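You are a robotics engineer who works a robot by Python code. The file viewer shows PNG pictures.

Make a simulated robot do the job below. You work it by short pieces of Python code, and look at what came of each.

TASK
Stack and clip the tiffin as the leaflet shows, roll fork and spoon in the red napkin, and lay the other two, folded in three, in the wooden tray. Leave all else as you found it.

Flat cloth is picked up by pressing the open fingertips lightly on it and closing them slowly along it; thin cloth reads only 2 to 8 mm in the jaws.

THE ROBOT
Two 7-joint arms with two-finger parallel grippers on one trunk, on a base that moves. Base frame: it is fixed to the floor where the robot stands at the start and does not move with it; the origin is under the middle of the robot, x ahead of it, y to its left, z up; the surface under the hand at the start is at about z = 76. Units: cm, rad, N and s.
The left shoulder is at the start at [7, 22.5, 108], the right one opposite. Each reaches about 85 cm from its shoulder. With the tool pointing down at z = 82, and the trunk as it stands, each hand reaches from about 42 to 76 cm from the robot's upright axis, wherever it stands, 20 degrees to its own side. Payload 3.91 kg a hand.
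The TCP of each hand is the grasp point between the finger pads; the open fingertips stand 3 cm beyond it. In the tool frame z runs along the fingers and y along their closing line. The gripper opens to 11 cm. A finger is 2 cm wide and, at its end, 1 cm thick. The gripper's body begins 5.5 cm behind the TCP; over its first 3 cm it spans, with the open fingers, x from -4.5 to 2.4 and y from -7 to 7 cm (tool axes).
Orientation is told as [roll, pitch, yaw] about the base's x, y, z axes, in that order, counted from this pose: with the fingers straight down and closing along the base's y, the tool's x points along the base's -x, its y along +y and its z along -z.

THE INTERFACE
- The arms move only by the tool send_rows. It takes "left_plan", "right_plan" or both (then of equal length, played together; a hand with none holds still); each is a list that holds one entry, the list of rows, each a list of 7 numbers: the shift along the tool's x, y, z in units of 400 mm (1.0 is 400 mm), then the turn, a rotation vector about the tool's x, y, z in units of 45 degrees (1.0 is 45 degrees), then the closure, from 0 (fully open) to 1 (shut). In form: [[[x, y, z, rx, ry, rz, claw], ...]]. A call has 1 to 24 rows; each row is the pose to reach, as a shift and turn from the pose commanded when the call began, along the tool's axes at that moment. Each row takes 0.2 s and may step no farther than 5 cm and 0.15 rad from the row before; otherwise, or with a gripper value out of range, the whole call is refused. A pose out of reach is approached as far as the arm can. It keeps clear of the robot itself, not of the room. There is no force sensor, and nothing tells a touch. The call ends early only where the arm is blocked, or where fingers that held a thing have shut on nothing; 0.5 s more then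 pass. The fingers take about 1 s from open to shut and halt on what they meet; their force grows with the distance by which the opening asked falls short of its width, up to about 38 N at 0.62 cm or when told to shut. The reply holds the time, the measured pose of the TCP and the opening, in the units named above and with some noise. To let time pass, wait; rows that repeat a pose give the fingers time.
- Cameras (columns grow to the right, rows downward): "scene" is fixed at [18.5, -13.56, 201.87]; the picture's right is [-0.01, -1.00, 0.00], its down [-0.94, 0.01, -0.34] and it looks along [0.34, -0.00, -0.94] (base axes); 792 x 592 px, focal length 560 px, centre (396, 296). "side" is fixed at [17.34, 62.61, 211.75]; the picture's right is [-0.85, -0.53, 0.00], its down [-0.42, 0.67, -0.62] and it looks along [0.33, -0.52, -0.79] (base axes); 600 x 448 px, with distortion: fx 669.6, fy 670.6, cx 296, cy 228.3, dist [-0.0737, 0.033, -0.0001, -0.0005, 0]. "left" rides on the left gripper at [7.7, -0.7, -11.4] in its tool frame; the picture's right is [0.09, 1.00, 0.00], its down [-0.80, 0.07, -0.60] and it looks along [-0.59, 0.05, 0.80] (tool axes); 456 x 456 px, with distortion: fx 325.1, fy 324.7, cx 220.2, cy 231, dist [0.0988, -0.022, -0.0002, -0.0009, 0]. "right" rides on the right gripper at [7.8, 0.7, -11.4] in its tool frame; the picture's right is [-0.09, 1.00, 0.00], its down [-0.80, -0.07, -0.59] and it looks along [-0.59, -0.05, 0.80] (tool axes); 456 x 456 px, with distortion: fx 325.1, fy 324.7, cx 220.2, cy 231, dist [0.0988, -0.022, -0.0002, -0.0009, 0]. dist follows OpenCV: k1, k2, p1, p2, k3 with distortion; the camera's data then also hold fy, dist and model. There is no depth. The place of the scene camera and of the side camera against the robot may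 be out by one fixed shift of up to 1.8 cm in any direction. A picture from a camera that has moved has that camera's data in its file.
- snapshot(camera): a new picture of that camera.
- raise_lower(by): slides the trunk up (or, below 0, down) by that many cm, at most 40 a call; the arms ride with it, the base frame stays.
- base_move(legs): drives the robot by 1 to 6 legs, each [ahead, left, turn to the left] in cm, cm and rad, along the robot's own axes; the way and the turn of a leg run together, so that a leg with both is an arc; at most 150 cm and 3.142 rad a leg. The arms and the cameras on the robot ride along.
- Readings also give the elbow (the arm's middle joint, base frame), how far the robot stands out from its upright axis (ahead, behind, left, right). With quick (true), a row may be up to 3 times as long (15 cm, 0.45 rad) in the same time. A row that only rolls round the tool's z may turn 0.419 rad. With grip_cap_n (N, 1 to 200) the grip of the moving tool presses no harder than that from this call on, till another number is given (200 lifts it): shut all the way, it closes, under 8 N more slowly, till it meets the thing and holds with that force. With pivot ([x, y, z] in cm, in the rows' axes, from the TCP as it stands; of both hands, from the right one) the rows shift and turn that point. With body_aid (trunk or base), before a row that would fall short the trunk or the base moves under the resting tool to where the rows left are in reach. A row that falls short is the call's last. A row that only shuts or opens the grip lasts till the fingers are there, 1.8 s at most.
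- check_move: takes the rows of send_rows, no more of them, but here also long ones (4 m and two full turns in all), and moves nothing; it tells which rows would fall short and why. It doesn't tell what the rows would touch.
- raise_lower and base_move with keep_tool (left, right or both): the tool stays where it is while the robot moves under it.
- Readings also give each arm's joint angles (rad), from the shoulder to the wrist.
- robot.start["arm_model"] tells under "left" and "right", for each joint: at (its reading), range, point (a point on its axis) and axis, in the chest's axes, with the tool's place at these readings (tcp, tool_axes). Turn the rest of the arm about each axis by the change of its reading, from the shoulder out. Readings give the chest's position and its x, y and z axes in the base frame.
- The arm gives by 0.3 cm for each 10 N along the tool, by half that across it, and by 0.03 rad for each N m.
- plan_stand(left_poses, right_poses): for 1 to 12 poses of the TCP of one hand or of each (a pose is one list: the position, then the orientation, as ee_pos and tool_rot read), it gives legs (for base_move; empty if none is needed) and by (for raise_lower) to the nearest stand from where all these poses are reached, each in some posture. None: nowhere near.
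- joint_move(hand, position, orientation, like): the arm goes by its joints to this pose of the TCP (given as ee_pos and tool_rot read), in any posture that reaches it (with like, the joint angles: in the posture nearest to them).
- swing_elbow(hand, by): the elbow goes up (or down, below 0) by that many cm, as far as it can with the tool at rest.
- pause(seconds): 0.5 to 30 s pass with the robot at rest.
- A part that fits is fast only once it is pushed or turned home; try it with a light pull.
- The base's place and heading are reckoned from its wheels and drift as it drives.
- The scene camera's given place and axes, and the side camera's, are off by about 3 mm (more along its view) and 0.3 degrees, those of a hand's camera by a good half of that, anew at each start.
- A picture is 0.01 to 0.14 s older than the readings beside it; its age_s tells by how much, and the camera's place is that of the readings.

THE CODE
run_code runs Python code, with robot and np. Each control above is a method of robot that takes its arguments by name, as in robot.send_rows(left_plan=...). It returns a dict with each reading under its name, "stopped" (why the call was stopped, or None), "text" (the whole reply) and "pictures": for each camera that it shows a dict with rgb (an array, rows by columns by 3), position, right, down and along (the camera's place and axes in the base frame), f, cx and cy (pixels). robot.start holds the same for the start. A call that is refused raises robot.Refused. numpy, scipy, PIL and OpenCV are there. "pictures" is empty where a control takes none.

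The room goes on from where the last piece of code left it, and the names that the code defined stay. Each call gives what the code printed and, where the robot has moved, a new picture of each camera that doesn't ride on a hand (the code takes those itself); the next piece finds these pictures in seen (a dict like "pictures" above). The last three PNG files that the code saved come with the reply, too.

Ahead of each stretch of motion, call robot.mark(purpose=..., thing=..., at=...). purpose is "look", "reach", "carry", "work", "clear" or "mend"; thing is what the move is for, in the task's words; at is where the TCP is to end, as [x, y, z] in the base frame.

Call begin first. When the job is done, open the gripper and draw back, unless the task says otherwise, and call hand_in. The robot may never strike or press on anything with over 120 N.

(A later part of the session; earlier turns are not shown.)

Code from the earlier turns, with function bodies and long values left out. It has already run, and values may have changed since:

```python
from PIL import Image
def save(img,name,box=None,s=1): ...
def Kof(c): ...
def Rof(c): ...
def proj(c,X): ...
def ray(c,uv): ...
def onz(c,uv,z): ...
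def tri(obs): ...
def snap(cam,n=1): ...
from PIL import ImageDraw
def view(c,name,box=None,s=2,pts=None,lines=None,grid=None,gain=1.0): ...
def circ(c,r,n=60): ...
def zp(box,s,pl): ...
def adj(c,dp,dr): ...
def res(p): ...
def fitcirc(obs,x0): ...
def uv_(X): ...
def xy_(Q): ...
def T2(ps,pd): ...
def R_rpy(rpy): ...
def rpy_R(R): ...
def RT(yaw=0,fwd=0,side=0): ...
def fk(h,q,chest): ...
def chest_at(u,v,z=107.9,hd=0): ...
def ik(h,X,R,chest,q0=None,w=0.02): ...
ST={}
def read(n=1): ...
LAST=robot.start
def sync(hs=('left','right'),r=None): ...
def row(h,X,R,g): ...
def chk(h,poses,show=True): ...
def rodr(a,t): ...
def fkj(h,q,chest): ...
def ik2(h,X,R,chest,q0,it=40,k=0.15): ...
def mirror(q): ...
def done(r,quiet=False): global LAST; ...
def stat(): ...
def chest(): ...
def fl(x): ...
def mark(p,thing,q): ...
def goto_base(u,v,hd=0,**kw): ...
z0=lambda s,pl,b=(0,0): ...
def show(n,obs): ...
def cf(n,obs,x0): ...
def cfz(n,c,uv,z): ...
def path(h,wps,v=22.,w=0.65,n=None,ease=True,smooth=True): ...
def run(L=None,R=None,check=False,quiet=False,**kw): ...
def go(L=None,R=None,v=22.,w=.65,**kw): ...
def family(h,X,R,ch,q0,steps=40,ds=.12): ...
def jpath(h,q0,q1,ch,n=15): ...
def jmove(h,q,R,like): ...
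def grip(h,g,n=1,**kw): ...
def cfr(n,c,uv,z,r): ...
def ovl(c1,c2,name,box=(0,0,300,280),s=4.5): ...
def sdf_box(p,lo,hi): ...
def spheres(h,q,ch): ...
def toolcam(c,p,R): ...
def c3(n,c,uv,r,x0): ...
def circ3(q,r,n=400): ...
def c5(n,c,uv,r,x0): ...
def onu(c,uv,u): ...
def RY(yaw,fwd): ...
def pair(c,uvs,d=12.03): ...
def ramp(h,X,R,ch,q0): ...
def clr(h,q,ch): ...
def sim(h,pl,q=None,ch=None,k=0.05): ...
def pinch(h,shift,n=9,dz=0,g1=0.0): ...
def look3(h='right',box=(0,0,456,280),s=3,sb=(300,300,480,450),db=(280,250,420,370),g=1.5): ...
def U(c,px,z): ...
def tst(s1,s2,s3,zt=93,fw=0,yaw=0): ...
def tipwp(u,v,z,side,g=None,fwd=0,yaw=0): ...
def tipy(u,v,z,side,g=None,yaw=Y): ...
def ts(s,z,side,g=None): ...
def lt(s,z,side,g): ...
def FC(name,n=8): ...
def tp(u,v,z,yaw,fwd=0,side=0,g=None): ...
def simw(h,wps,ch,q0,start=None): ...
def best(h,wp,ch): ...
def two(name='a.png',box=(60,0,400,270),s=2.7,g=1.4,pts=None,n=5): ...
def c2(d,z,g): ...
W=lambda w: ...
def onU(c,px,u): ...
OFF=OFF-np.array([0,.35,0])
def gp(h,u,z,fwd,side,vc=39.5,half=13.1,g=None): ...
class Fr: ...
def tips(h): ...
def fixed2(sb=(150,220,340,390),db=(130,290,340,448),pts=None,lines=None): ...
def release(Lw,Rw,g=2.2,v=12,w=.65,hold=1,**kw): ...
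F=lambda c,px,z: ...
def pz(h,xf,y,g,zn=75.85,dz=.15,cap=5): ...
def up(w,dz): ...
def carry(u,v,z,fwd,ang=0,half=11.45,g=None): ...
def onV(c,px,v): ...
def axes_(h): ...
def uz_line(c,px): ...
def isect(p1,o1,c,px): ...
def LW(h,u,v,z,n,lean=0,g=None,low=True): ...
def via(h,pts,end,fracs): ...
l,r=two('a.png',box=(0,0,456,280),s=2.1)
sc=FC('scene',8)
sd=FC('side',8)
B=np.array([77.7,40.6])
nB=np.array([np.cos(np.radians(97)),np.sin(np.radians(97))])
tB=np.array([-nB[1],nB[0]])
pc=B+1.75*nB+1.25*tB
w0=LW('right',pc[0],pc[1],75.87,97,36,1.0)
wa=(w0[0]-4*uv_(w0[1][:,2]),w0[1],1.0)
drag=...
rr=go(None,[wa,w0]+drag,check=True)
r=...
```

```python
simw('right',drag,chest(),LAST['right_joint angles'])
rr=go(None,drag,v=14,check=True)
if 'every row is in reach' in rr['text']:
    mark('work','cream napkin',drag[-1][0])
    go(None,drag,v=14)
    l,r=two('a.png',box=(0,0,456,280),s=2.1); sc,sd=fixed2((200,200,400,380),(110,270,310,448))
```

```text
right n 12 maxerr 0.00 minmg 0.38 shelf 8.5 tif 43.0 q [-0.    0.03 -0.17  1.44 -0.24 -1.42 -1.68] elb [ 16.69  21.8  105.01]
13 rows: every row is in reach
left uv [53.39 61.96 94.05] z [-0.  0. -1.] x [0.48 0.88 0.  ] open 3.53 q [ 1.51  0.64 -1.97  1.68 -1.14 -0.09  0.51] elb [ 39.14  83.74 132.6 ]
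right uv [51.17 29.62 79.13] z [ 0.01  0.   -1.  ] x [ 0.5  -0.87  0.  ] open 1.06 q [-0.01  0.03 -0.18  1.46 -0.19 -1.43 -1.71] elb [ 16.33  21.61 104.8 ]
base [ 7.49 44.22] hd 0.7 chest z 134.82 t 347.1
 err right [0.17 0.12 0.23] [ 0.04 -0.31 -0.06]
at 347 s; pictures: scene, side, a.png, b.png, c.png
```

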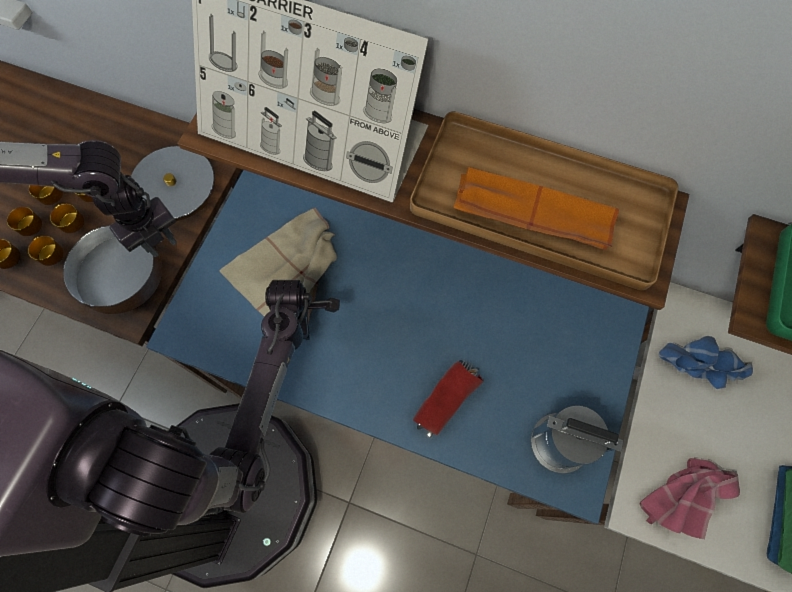

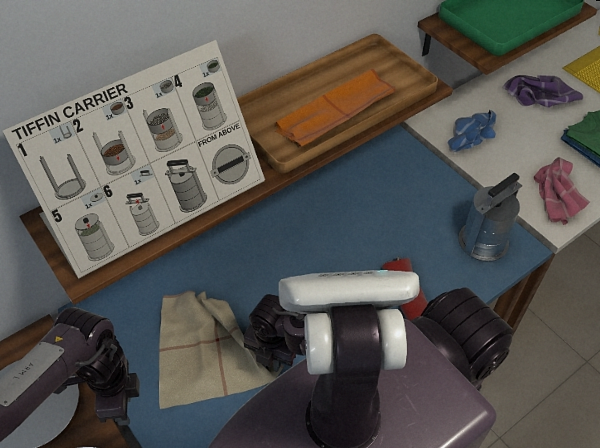

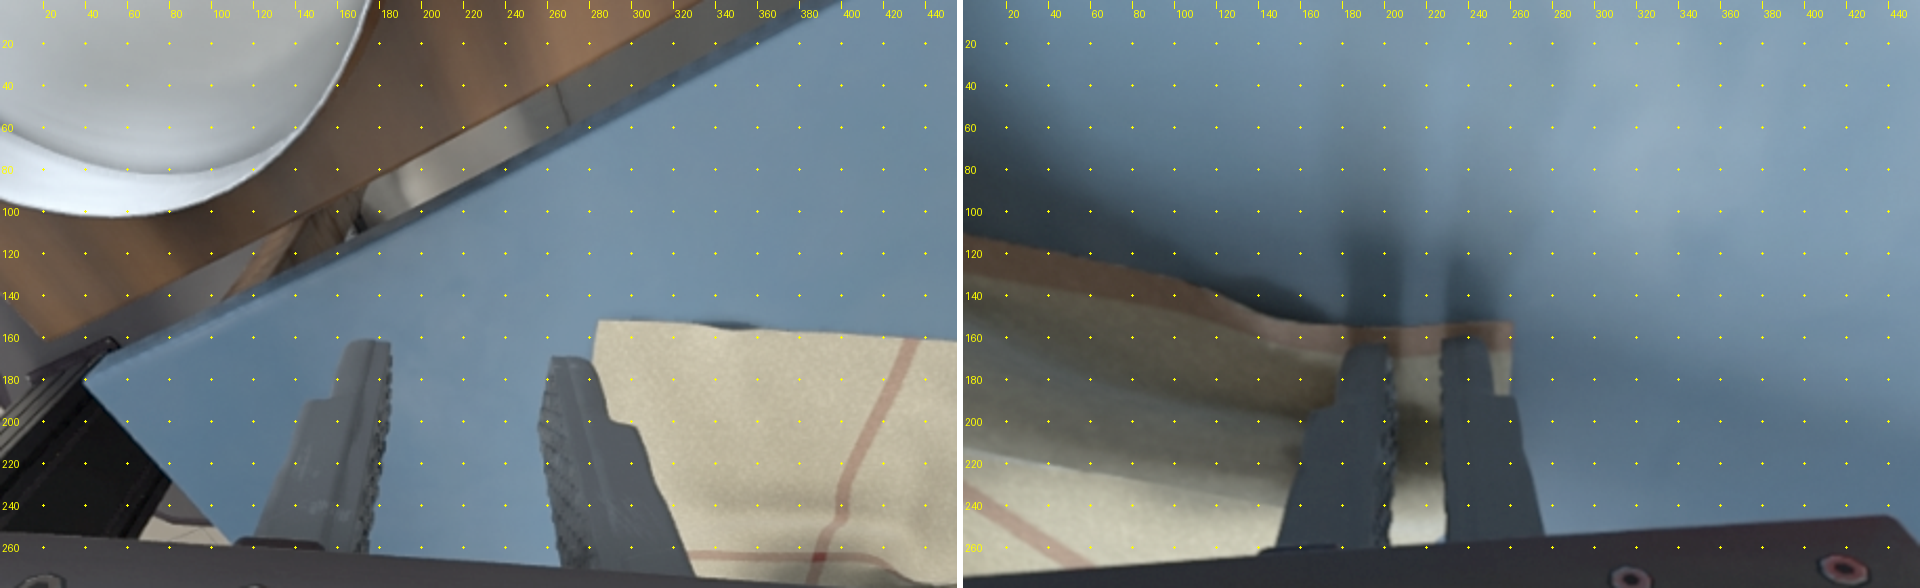

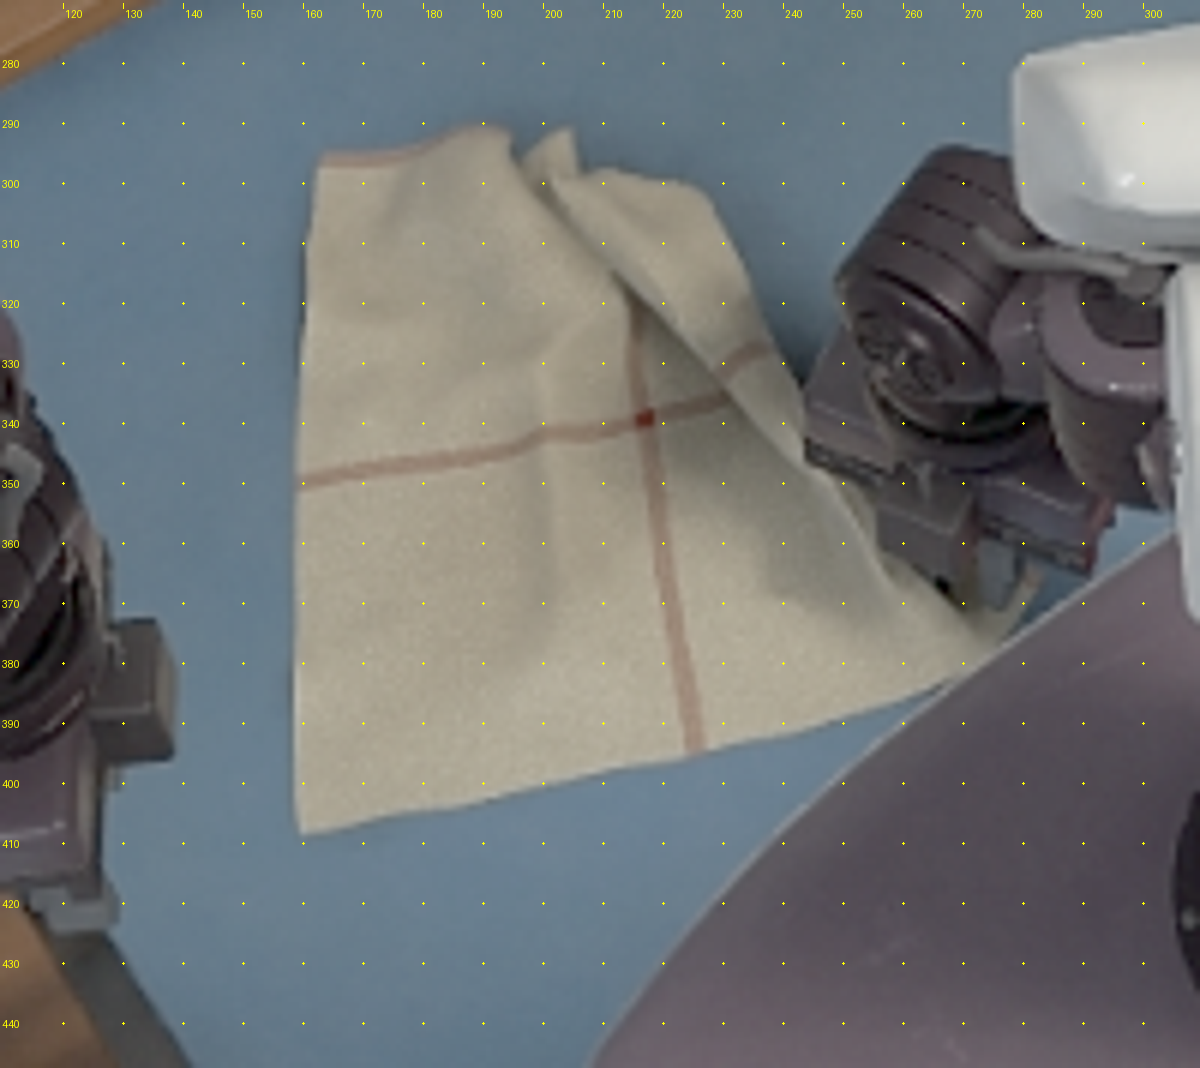

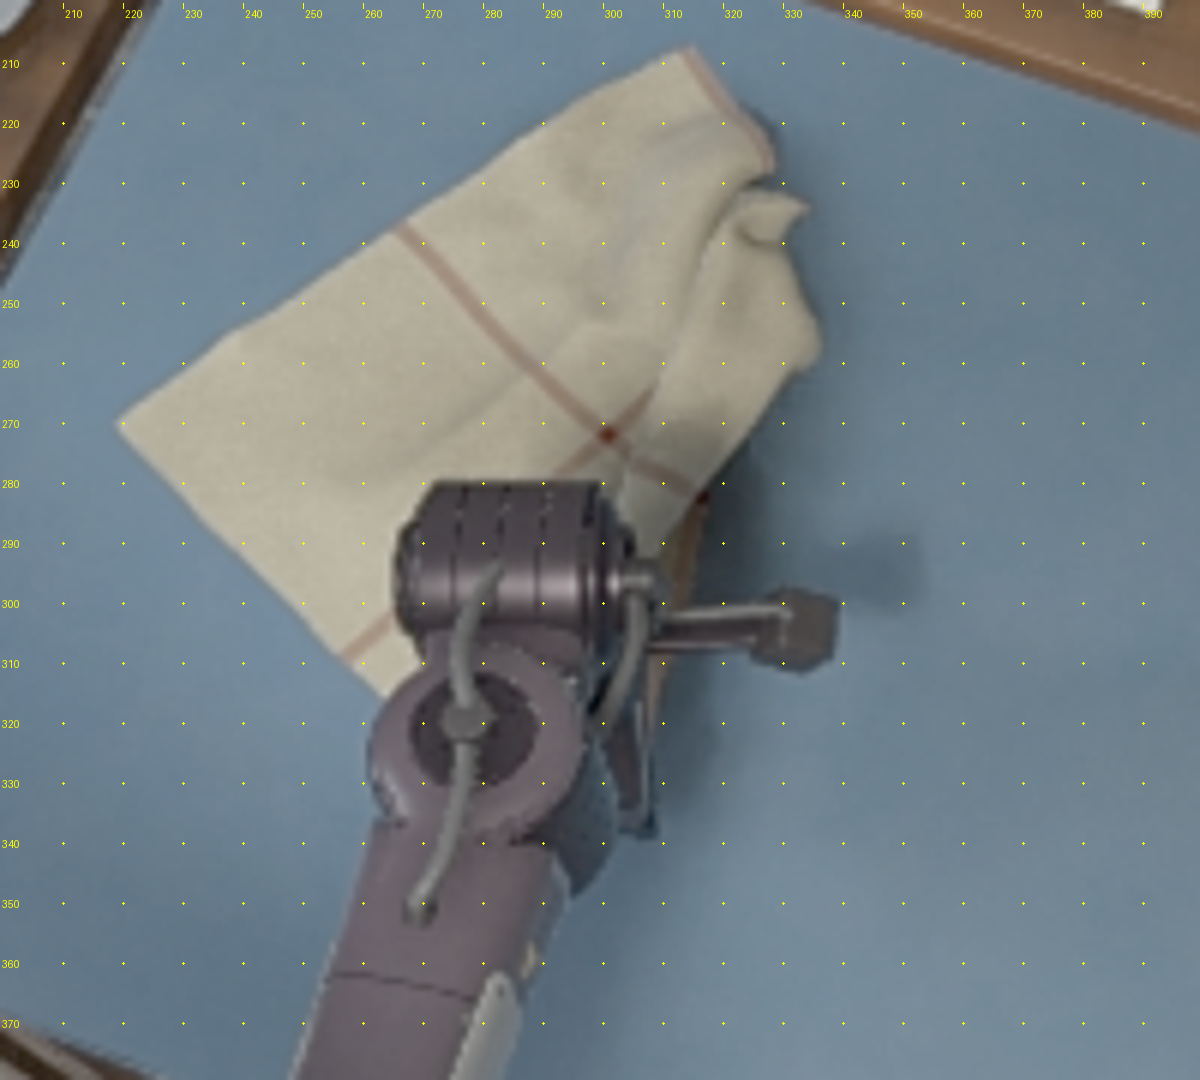

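```python
A=U(l,(284.5,151.5),76.1)[0]; As=U(l,(400,158),76.1)[0]; Ae=U(l,(281,170),76.1)[0]
print(A,As,U(sd,(159,408.5),76.1),U(sd,(226,394.5),76.1),U(sd,(265,384),76.1),'D',U(sd,(162.5,294.5),76.1),U(sc,(314.5,207),76.1),'B',U(r,(261.5,153),76.1))
nA=np.degrees(np.arctan2(*(As-A)[[1,0]])); print(nA,np.linalg.norm(U(sd,(162.5,294.5),76.1)[0]-A))
fA=Fr(A[:2],nA); wA=fA.w('left',2.6,-1.6,75.9,0,0,3.7)
simw('left',[up(wA,4),wA],chest(),LAST['left_joint angles'])
go([up(wA,4),wA],[LW('right',50.3,29.2,75.9,-12,0,1.0)],check=True)
```

```text
[57.12 55.32 76.1 ] [66.7  50.18 76.1 ] [[57.22 55.57 76.1 ]] [[51.3  42.24 76.1 ]] [[48.23 34.04 76.1 ]] D [[81.84 40.36 76.1 ]] [[81.45 40.5  76.1 ]] B [[50.06 27.38 76.1 ]]
-28.180165187510077 28.900267674727562
left n 6 maxerr 0.00 minmg 0.34 shelf 5.0 tif 72.5 q [ 1.18  0.08 -2.06  0.84 -0.93  0.02  0.37] elb [ 41.78  68.29 122.4 ]
7 rows: every row is in reach
at 347 s; pictures: scene, side
```

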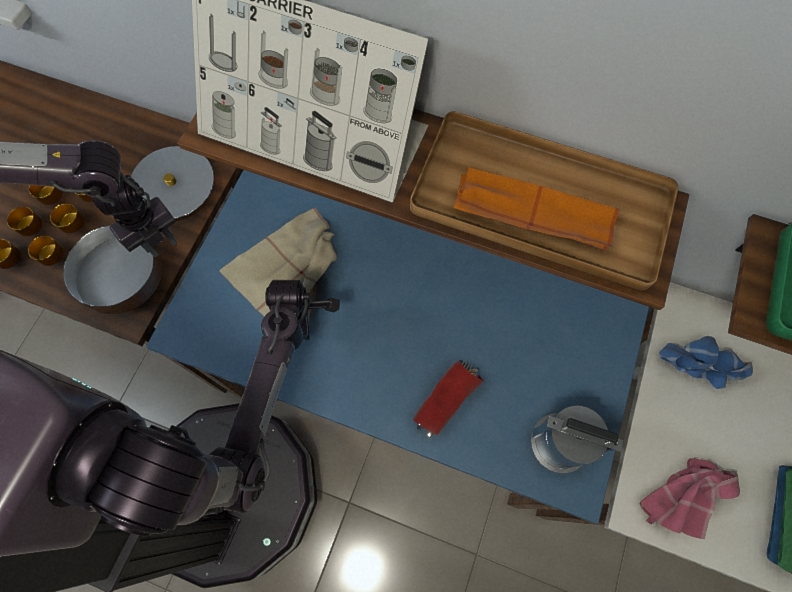

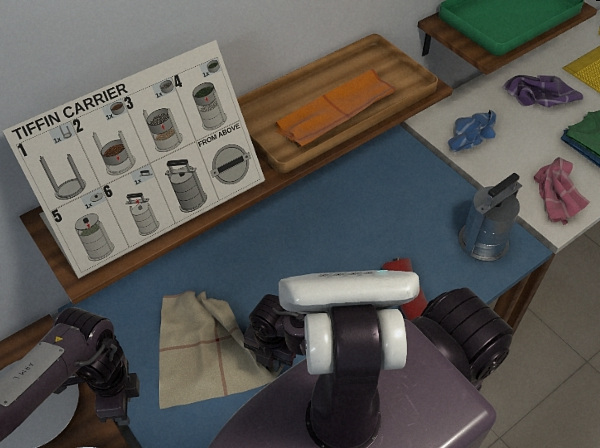

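```python
fB=Fr((48.3,29.3),-20)
Rw=[fB.w('right',0,0,75.9,0,0,1.0),fB.w('right',0,0,77.2,0,0,1.0),fB.w('right',.65,.25,78.2,0,0,3.7)]
fA=Fr(A[:2],-25); wA=fA.w('left',2.6,-1.6,75.9,0,0,3.7)
a=path('right',Rw[:1],v=14,w=.72); old=dict(ST['right']); ST['right'].update(p=a[-1][0],R=a[-1][1]); b=path('right',Rw[1:],v=8); ST['right'].update(old)
PR=a+b; PL=path('left',[up(wA,7),up(wA,2.5)],n=len(PR))
rr=run(PL,PR,check=True)
if 'every row is in reach' in rr['text']:
    mark('reach','cream napkin',up(wA,2.5)[0])
    run(PL,PR)
    l,r=two('a.png'); sc,sd=fixed2((200,200,400,380),(110,270,310,448))
```

```text
11 rows: every row is in reach
left uv [58.76 52.69 81.32] z [-0.  0. -1.] x [0.42 0.91 0.  ] open 3.53 q [ 1.23  0.14 -2.03  0.97 -0.97 -0.01  0.45] elb [ 42.24  69.83 124.1 ]
right uv [49.   29.27 81.1 ] z [-0.  0. -1.] x [-0.34 -0.94 -0.  ] open 3.66 q [-0.1   0.01 -0.23  1.6   0.21 -1.5  -1.2 ] elb [ 13.67  22.4  104.8 ]
base [ 7.49 44.22] hd 0.7 chest z 134.84 t 349.9
 err left [-0.04 -0.08 -0.08] [ 0.15  0.06 -0.15]
 err right [ 0.   -0.04 -0.1 ] [0.15 0.07 0.03]
at 350 s; pictures: scene, side, a.png, b.png, c.png
```

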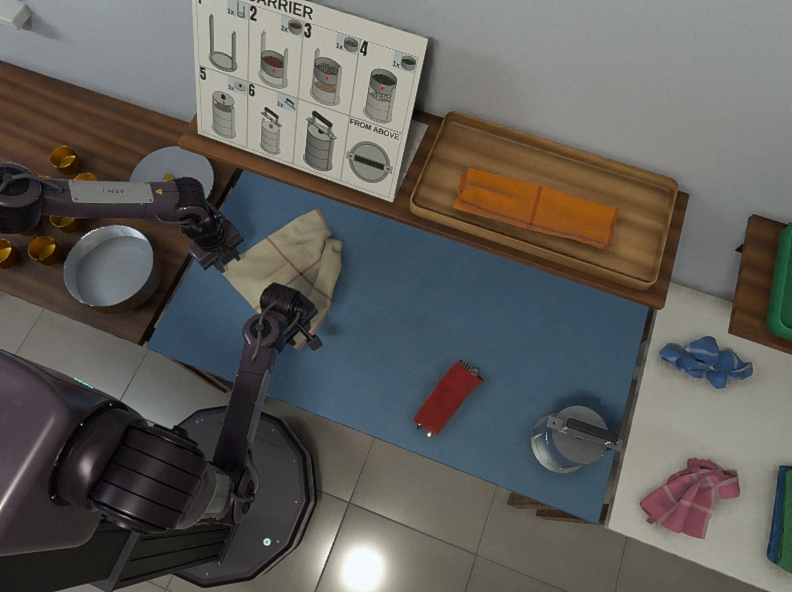

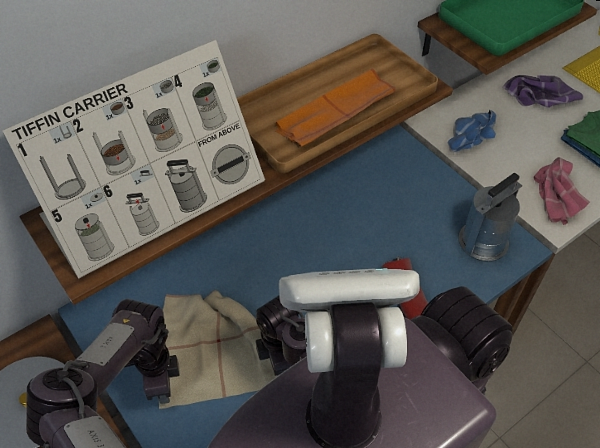

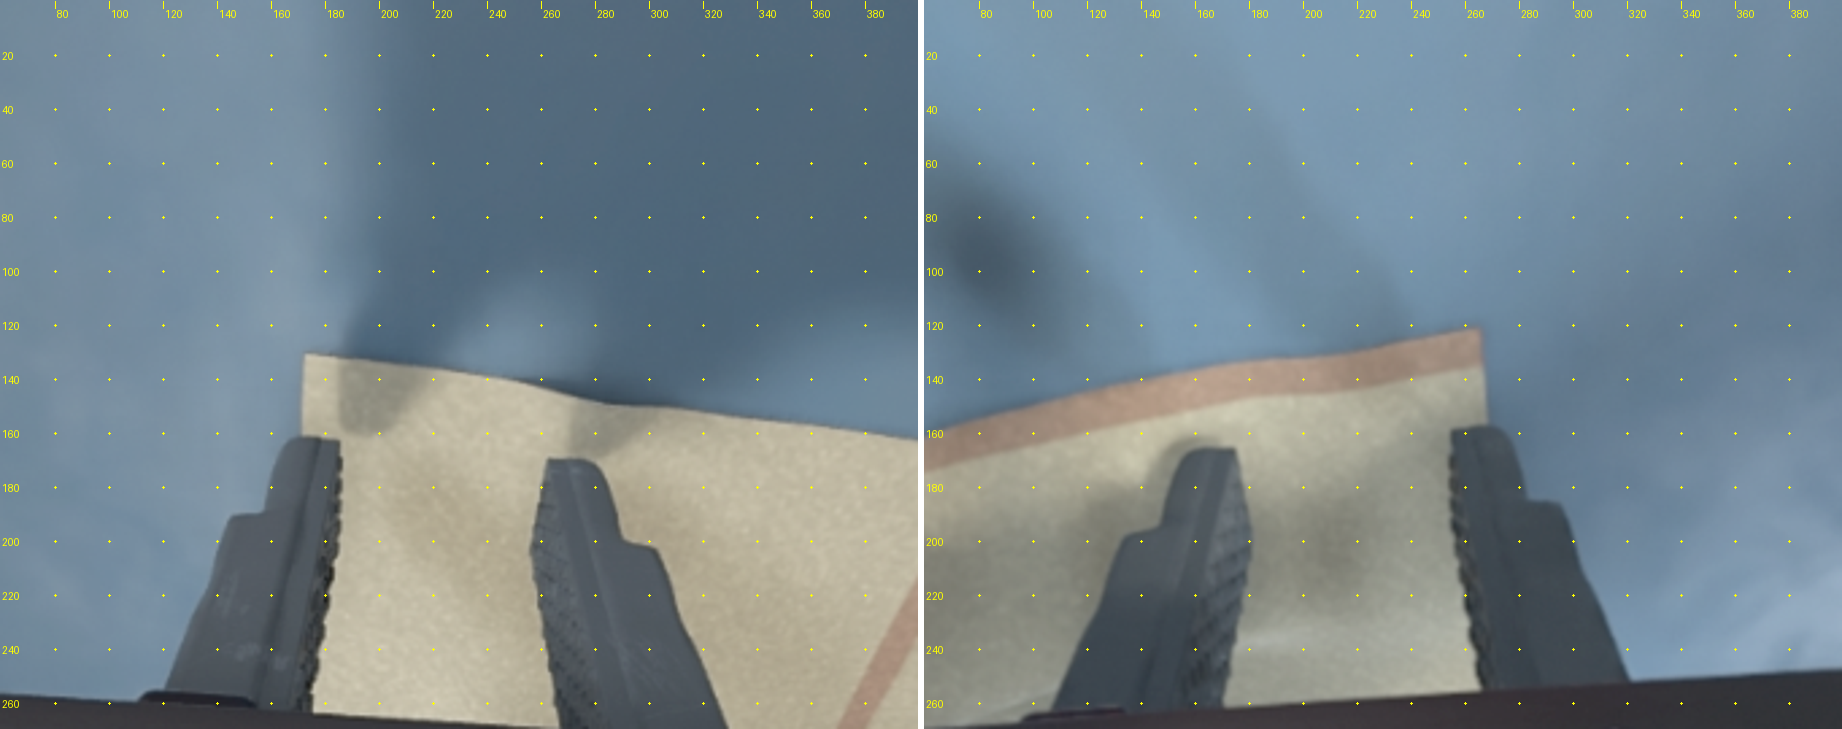

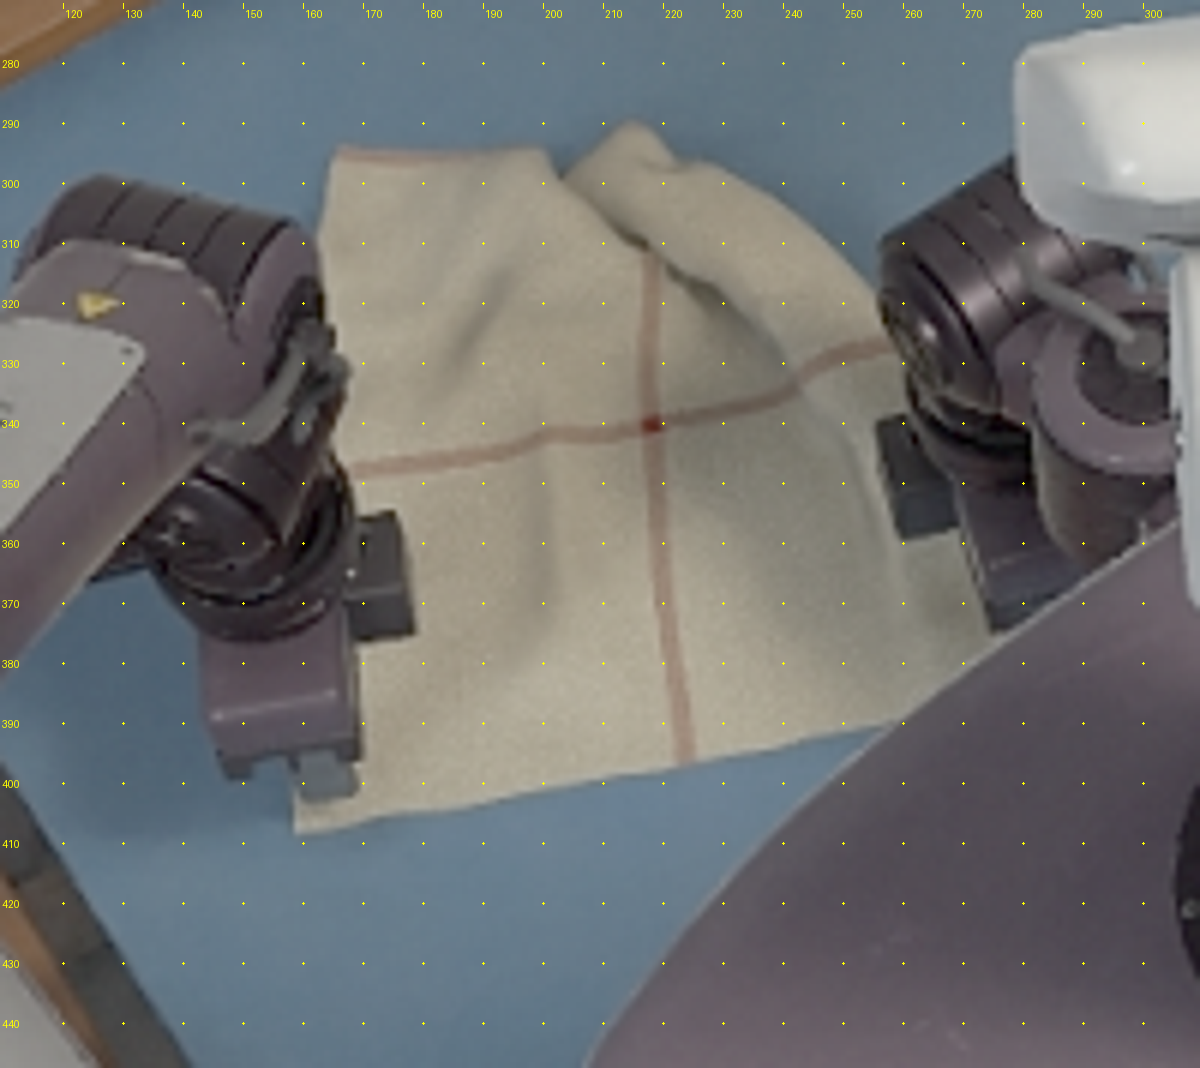

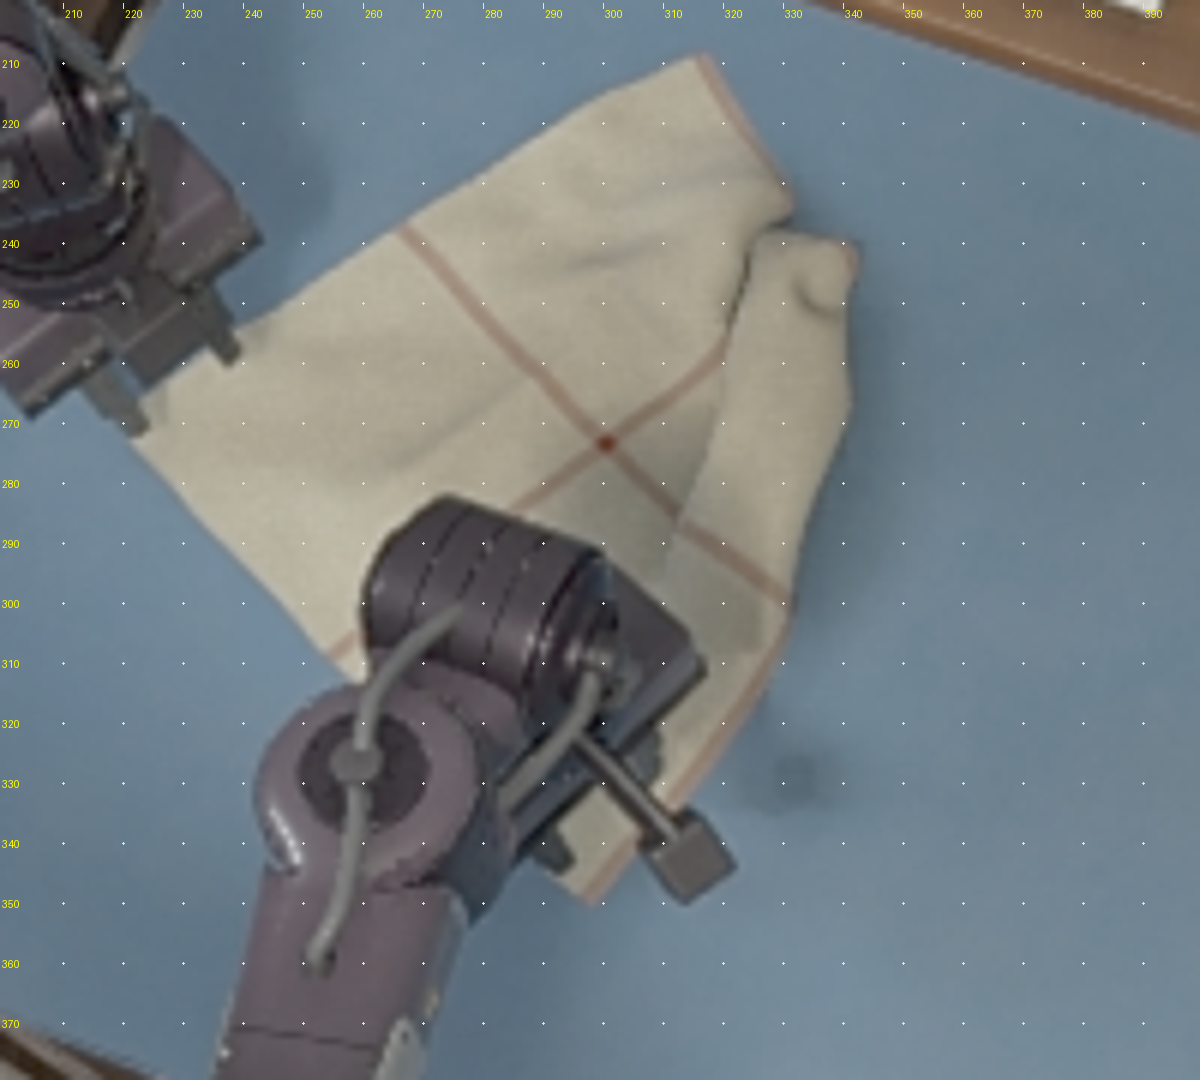

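```python
A=U(l,(172,130),76.1)[0]; As=U(l,(245,140),76.1)[0]; Ae=U(l,(171,158),76.1)[0]
B=U(r,(266,121),76.1)[0]; Bs=U(r,(170,135),76.1)[0]; Be=U(r,(268.5,155),76.1)[0]
ang=lambda d:np.degrees(np.arctan2(d[1],d[0]))
print(A,ang(As-A),ang(Ae-A)+90,B,ang(Bs-B),ang(Be-B)-90,np.linalg.norm(A-B),ang(A-B)-90)
fA=Fr(A[:2],-25); fB=Fr(B[:2],-17)
wA=fA.w('left',2.65,-1.6,75.9,0,0,3.7); wB=fB.w('right',2.65,1.6,75.9,0,0,3.7)
print(wA[0],wB[0],np.linalg.norm(wA[0]-wB[0]))
mark('reach','cream napkin',wA[0])
go([wA],[wB],v=8)
PL=pinch('left',np.r_[1.3*fA.n,0],5); PR=pinch('right',np.r_[1.3*fB.n,0],5)
run(PL,PR)
l,r=two('a.png')
```

```text
[57.12 55.36 76.1 ] -27.84767244836423 -27.53819994003048 [45.88 28.08 76.1 ] -16.726151382157646 -15.626665778042394 29.500743920294223 -22.382718731799912
[58.84 52.79 78.9 ] [48.89 28.83 78.9 ] 25.94000922897865
left uv [58.79 52.69 79.04] z [ 0.  0. -1.] x [0.42 0.91 0.  ] open 3.53 q [ 1.18  0.09 -2.05  0.85 -0.94  0.01  0.41] elb [ 41.61  68.41 122.5 ]
right uv [48.92 28.84 79.12] z [ 0.  0. -1.] x [-0.29 -0.96 -0.  ] open 3.67 q [-0.09 -0.02 -0.21  1.53  0.28 -1.43 -1.33] elb [ 13.92  23.14 104.8 ]
base [ 7.49 44.21] hd 0.7 chest z 134.87 t 350.9
 err left [-0.05 -0.1   0.14] [ 0.    0.   -0.15]
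 err right [0.04 0.01 0.22] [ 0.19 -0.18  0.07]
left uv [60.09 52.19 79.03] z [-0.  0. -1.] x [0.43 0.9  0.  ] open 0.19 q [ 1.17  0.03 -2.06  0.74 -0.95  0.06  0.38] elb [ 41.57  66.57 122.2 ]
right uv [50.23 28.45 79.12] z [ 0.  0. -1.] x [-0.29 -0.96 -0.  ] open 0.19 q [-0.05 -0.03 -0.19  1.49  0.26 -1.43 -1.34] elb [ 15.05  23.26 104.8 ]
base [ 7.49 44.21] hd 0.7 chest z 134.84 t 353.1
 err left [ 0.06 -0.05  0.13] [ 0.18  0.11 -0.26]
 err right [ 0.1  -0.    0.22] [ 0.1  -0.27  0.13]
at 353 s; pictures: scene, side, a.png
```

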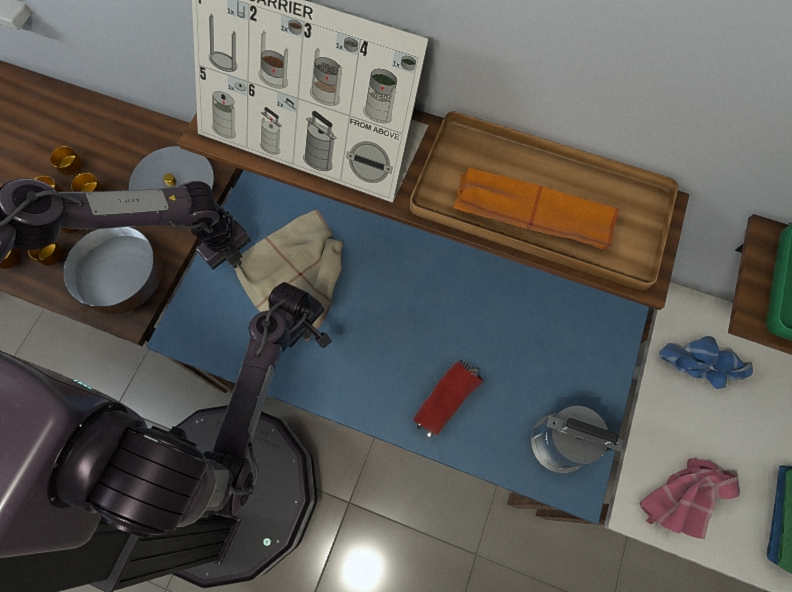

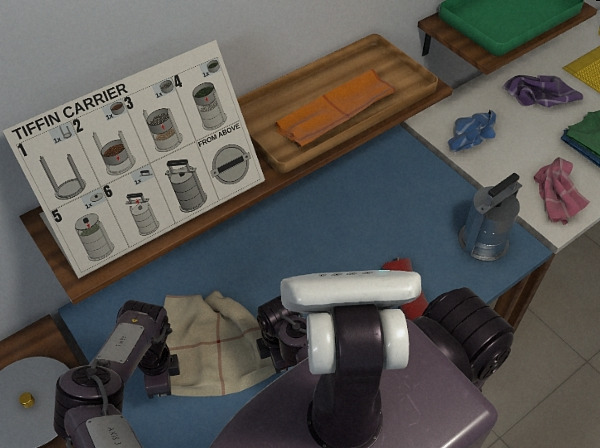

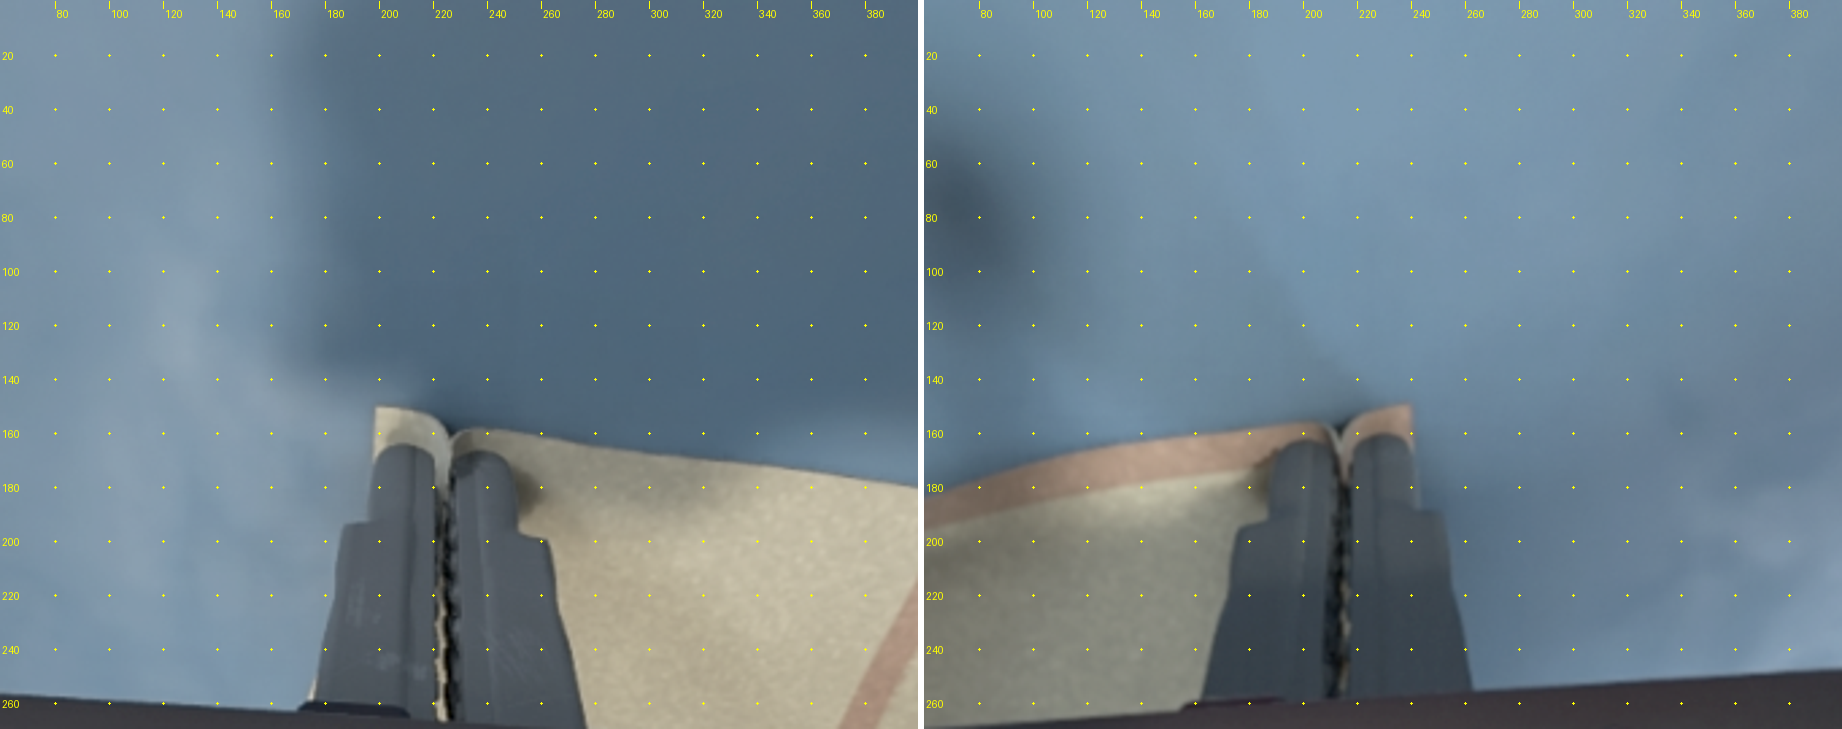

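```python
from scipy.optimize import minimize
def strip(wps,S=24.7,c=1.3,mu=.3,N=50,step=.35,th=None,z0=0):
    ds=S/N; Bn=c**3; wps=np.array(wps,float)
    d=np.r_[0,np.cumsum(np.linalg.norm(np.diff(wps[:,:2],axis=0),axis=1)+1e-6)]
    T=np.unique(np.r_[np.arange(0,d[-1],step),d]); P=np.c_[[np.interp(T,d,wps[:,k]) for k in range(3)]].T
    th=np.zeros(N) if th is None else th; xp=None; Nf=np.zeros(N); out=[]; K=60.
    for t,(u,z,f) in zip(T,P):
        f=np.radians(f)
        def E(th):
            x=u+ds*np.cumsum(np.sin(th)); y=z-z0-ds*np.cumsum(np.cos(th)); dth=np.diff(np.r_[f,th]); pen=np.minimum(y,0)
            e=Bn/2/ds*(dth**2).sum()+ds*y.sum()+K/2*(pen**2).sum(); gy=ds+K*pen; gx=np.zeros(N)
            if xp is not None:
                dx=x-xp; s=np.sqrt(dx**2+.02**2); e+=mu*(Nf*s).sum(); gx=mu*Nf*dx/s
            g=Bn/ds*(dth-np.r_[dth[1:],0])+ds*np.cos(th)*np.cumsum(gx[::-1])[::-1]+ds*np.sin(th)*np.cumsum(gy[::-1])[::-1]
            return e,g
        for rep in range(2):
            th=minimize(E,th,jac=True,method='L-BFGS-B',options=dict(maxiter=400)).x
            x=u+ds*np.cumsum(np.sin(th)); y=z-z0-ds*np.cumsum(np.cos(th)); Nf=-K*np.minimum(y,0)
        xp=x
        if np.abs(d-t).min()<1e-9: out.append(np.c_[np.r_[u,x],np.r_[z-z0,y]])
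    return out
def draw(out,name='a.png',x0=76,s=38):
    im=Image.new('RGB',(int(22*s),int(29*s)),'white'); dr=ImageDraw.Draw(im); f=lambda p:((p[0]-x0)*s,(28-p[1])*s)
    for x in range(x0,x0+22): dr.line([f((x,-1)),f((x,28))],fill=(225,225,225)); dr.text(f((x,-.3)),str(x),fill=0)
    for y in range(0,28): dr.line([f((x0,y)),f((x0+22,y))],fill=(225,225,225)); dr.text(f((x0,y)),str(y),fill=0)
    cols=['red','green','blue','orange','purple','brown','black','magenta','teal']
    for i,o in enumerate(out): dr.line([f(p) for p in o],fill=cols[i%9],width=3 if i==len(out)-1 else 1)
    if name: im.save(name)
    return im
def rep(o,S=24.7):
    x=o[:,0]; ds=S/(len(x)-1); dx=np.diff(x); k=[i for i in range(1,len(dx)) if dx[i]*dx[i-1]<0 and o[i,1]<3]
    return 'edge %.1f'%x[-1], [('x %.1f s %.1f z %.1f'%(x[i],S-i*ds,o[i,1])) for i in k[::-1]]
import time; t0=time.time()
wps=[(92.3,25.5,35),(92.3,24.4,35),(89.5,23.6,35),(86,20.5,35),(83,17,35),(82.5,14.5,35),(85,12,35),(89,9.3,35),(92.3,6.5,35),(92.3,4.8,35),(90.5,2.8,30),(88.8,1.0,20)]
out=strip(wps); draw(out); print(time.time()-t0)
for w,o in zip(wps,out): print(w,rep(o))
```

```text
0.5769026279449463
(92.3, 25.5, 35) ('edge 92.4', [])
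(92.3, 24.4, 35) ('edge 92.4', ['x 93.3 s 2.5 z 2.2'])
(89.5, 23.6, 35) ('edge 92.2', ['x 93.1 s 1.5 z 1.0'])
(86, 20.5, 35) ('edge 88.4', ['x 91.5 s 3.5 z 0.7'])
(83, 17, 35) ('edge 90.3', ['x 82.0 s 9.4 z 1.7'])
(82.5, 14.5, 35) ('edge 90.4', ['x 80.0 s 10.9 z 1.0'])
(85, 12, 35) ('edge 90.5', ['x 79.8 s 10.9 z 0.5'])
(89, 9.3, 35) ('edge 90.5', ['x 81.7 s 8.9 z 0.4'])
(92.3, 6.5, 35) ('edge 90.5', ['x 81.8 s 8.9 z 0.5'])
(92.3, 4.8, 35) ('edge 90.5', ['x 81.8 s 8.9 z 0.5', 'x 92.9 s 21.7 z 1.9'])
(90.5, 2.8, 30) ('edge 90.5', ['x 81.8 s 8.9 z 0.4', 'x 93.1 s 21.2 z 0.7'])
(88.8, 1.0, 20) ('edge 90.5', ['x 81.8 s 8.9 z 0.4', 'x 92.4 s 20.3 z 0.3'])
at 353 s; pictures: a.png
```

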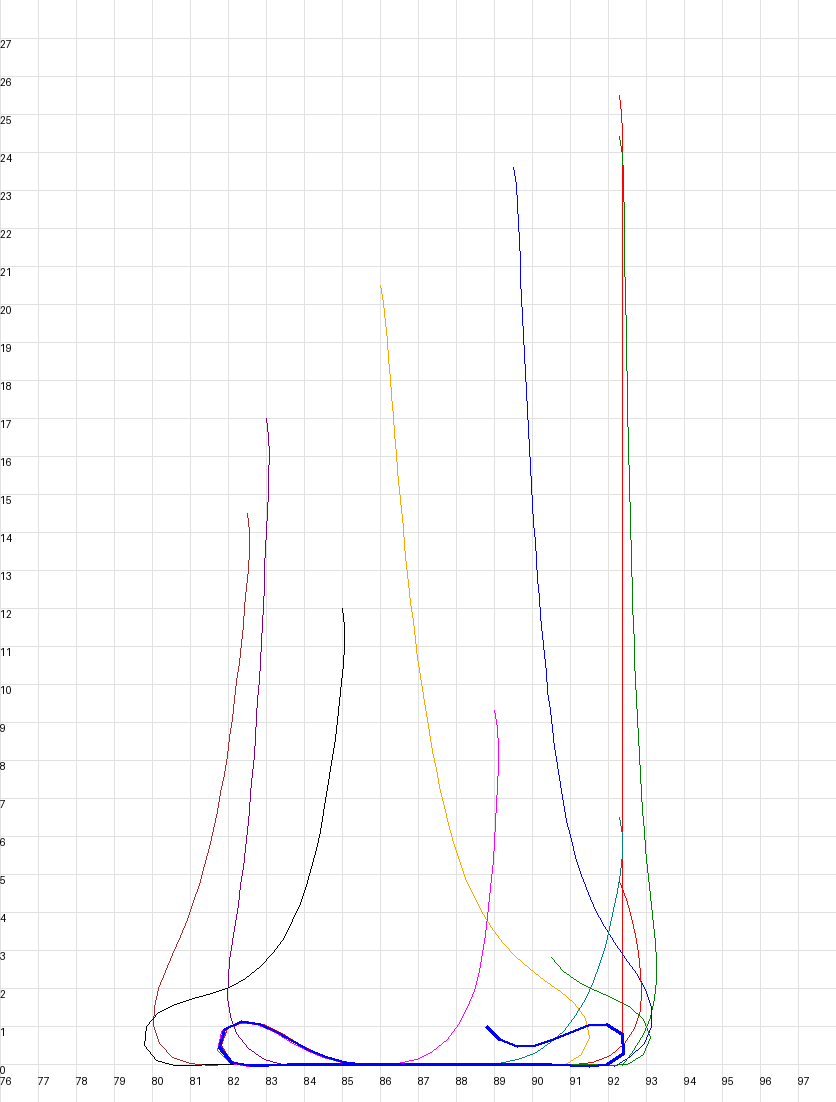

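```python
HF=13.0
def cw(u,v,z,fwd,ang=0,g=None,half=None): return carry(u,v,z,fwd,ang,half or HF,g)
lift=[cw(54.5,40.6,82,0,-20),cw(54,42,94,10,-10),cw(56,43.5,106,28,0)]
hi=[cw(60,44,126,45,0),cw(62,44,138,55,0)]
for bu in (10,14,18):
  print('--- base u',bu)
  for i,h in enumerate(('left','right')):
    q=simw(h,[w[i] for w in lift],chest(),LAST[h+'_joint angles'])
    ch=chest_at(8.1,44,144.3,.7); st=cw(56,43.5,115.5,28,0)[i]
    q=simw(h,[w[i] for w in hi],ch,q,start=st)
    ch=chest_at(bu+.6,-11,144.3); st=cw(62-7.5+bu,-11,138,55)[i]
    q=simw(h,[w[i] for w in [cw(86,-11,138,45),cw(93,-11,135,40)]],ch,q,start=st)
    q=simw(h,[w[i] for w in [cw(83,-11,126,35),cw(83,-11,123,35),cw(92,-11,115,35),cw(89,-11,111,15),cw(88,-11,110,2)]],ch,q,start=cw(93,-11,135,40)[i])
```

```text
--- base u 10
left n 9 maxerr 0.00 minmg 0.18 shelf 4.0 tif 72.2 q [ 1.75  0.65 -1.84  2.1  -1.29 -0.44  1.4 ] elb [ 38.81  84.27 138.61]
left n 7 maxerr 0.00 minmg 0.15 shelf 21.8 tif 83.3 q [ 2.3   0.69 -1.86  2.21 -1.3  -0.4   1.47] elb [ 32.78  84.75 160.05]
left n 8 maxerr 0.00 minmg 0.21 shelf 28.3 tif 49.2 q [ 1.87 -0.07 -2.17  0.34 -0.98  0.35  0.63] elb [ 46.07   8.03 152.17]
left n 13 maxerr 19.95 minmg 0.01 shelf 9.0 tif 43.8 q [ 1.62 -0.05 -2.56  0.34 -0.01  1.18  1.69] elb [ 46.51   5.81 140.32]
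right n 8 maxerr 0.00 minmg 0.23 shelf 12.1 tif 44.9 q [ 0.09  0.23 -0.39  2.22  0.23 -1.77 -1.34] elb [ 19.23  16.17 105.81]
right n 7 maxerr 0.00 minmg 0.17 shelf 21.8 tif 44.2 q [ 0.55  0.26 -0.42  2.3   0.17 -1.84 -1.24] elb [ 32.15  15.17 120.57]
right n 8 maxerr 0.00 minmg 0.19 shelf 27.4 tif 19.3 q [ 1.27 -0.11 -0.14  0.77  0.08 -1.35 -1.48] elb [ 46.31 -29.65 137.46]
right n 13 maxerr 4.49 minmg 0.16 shelf 8.2 tif 20.7 q [ 1.2  -0.13 -0.05  0.34  0.   -1.43 -1.44] elb [ 46.78 -29.16 140.3 ]
--- base u 14
left n 9 maxerr 0.00 minmg 0.18 shelf 4.0 tif 72.2 q [ 1.75  0.65 -1.84  2.1  -1.29 -0.44  1.4 ] elb [ 38.81  84.27 138.61]
left n 7 maxerr 0.00 minmg 0.15 shelf 21.8 tif 83.3 q [ 2.3   0.69 -1.86  2.21 -1.3  -0.4   1.47] elb [ 32.78  84.75 160.05]
left n 7 maxerr 0.00 minmg 0.21 shelf 28.3 tif 49.9 q [ 2.    0.18 -2.04  0.86 -1.01  0.11  0.77] elb [ 48.81  15.49 155.82]
left n 13 maxerr 18.23 minmg 0.01 shelf 8.3 tif 44.0 q [ 1.52 -0.12 -2.56  0.15 -0.06  1.31  1.65] elb [ 50.69   6.52 140.68]
right n 8 maxerr 0.00 minmg 0.23 shelf 12.1 tif 44.9 q [ 0.09  0.23 -0.39  2.22  0.23 -1.77 -1.34] elb [ 19.23  16.17 105.81]
right n 7 maxerr 0.00 minmg 0.17 shelf 21.8 tif 44.2 q [ 0.55  0.26 -0.42  2.3   0.17 -1.84 -1.24] elb [ 32.15  15.17 120.57]
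right n 7 maxerr 0.00 minmg 0.19 shelf 24.0 tif 17.9 q [ 1.11 -0.09 -0.18  1.07  0.12 -1.49 -1.49] elb [ 48.89 -30.24 132.88]
right n 13 maxerr 1.55 minmg 0.01 shelf 8.3 tif 18.0 q [ 1.36 -0.14 -0.03  0.04  0.   -1.35 -1.43] elb [ 49.68 -29.23 135.38]
--- base u 18
left n 9 maxerr 0.00 minmg 0.18 shelf 4.0 tif 72.2 q [ 1.75  0.65 -1.84  2.1  -1.29 -0.44  1.4 ] elb [ 38.81  84.27 138.61]
left n 7 maxerr 0.00 minmg 0.15 shelf 21.8 tif 83.3 q [ 2.3   0.69 -1.86  2.21 -1.3  -0.4   1.47] elb [ 32.78  84.75 160.05]
left n 6 maxerr 0.00 minmg 0.21 shelf 28.3 tif 51.0 q [ 2.06  0.31 -2.01  1.14 -1.04  0.02  0.88] elb [ 51.29  19.3  157.37]
left n 13 maxerr 8.43 minmg 0.01 shelf 8.3 tif 44.8 q [ 1.59 -0.17 -2.56  0.35 -0.81  1.06  0.99] elb [ 54.71   5.59 143.31]
right n 8 maxerr 0.00 minmg 0.23 shelf 12.1 tif 44.9 q [ 0.09  0.23 -0.39  2.22  0.23 -1.77 -1.34] elb [ 19.23  16.17 105.81]
right n 7 maxerr 0.00 minmg 0.17 shelf 21.8 tif 44.2 q [ 0.55  0.26 -0.42  2.3   0.17 -1.84 -1.24] elb [ 32.15  15.17 120.57]
right n 6 maxerr 0.00 minmg 0.18 shelf 20.9 tif 17.1 q [ 0.99 -0.06 -0.22  1.31  0.14 -1.61 -1.49] elb [ 51.4  -31.   129.67]
right n 13 maxerr 0.00 minmg 0.25 shelf 8.3 tif 15.9 q [ 1.01 -0.13 -0.09  0.65  0.07 -1.63 -1.48] elb [ 51.61 -29.18 130.45]
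at 353 s; pictures: none, as the robot has not moved
```

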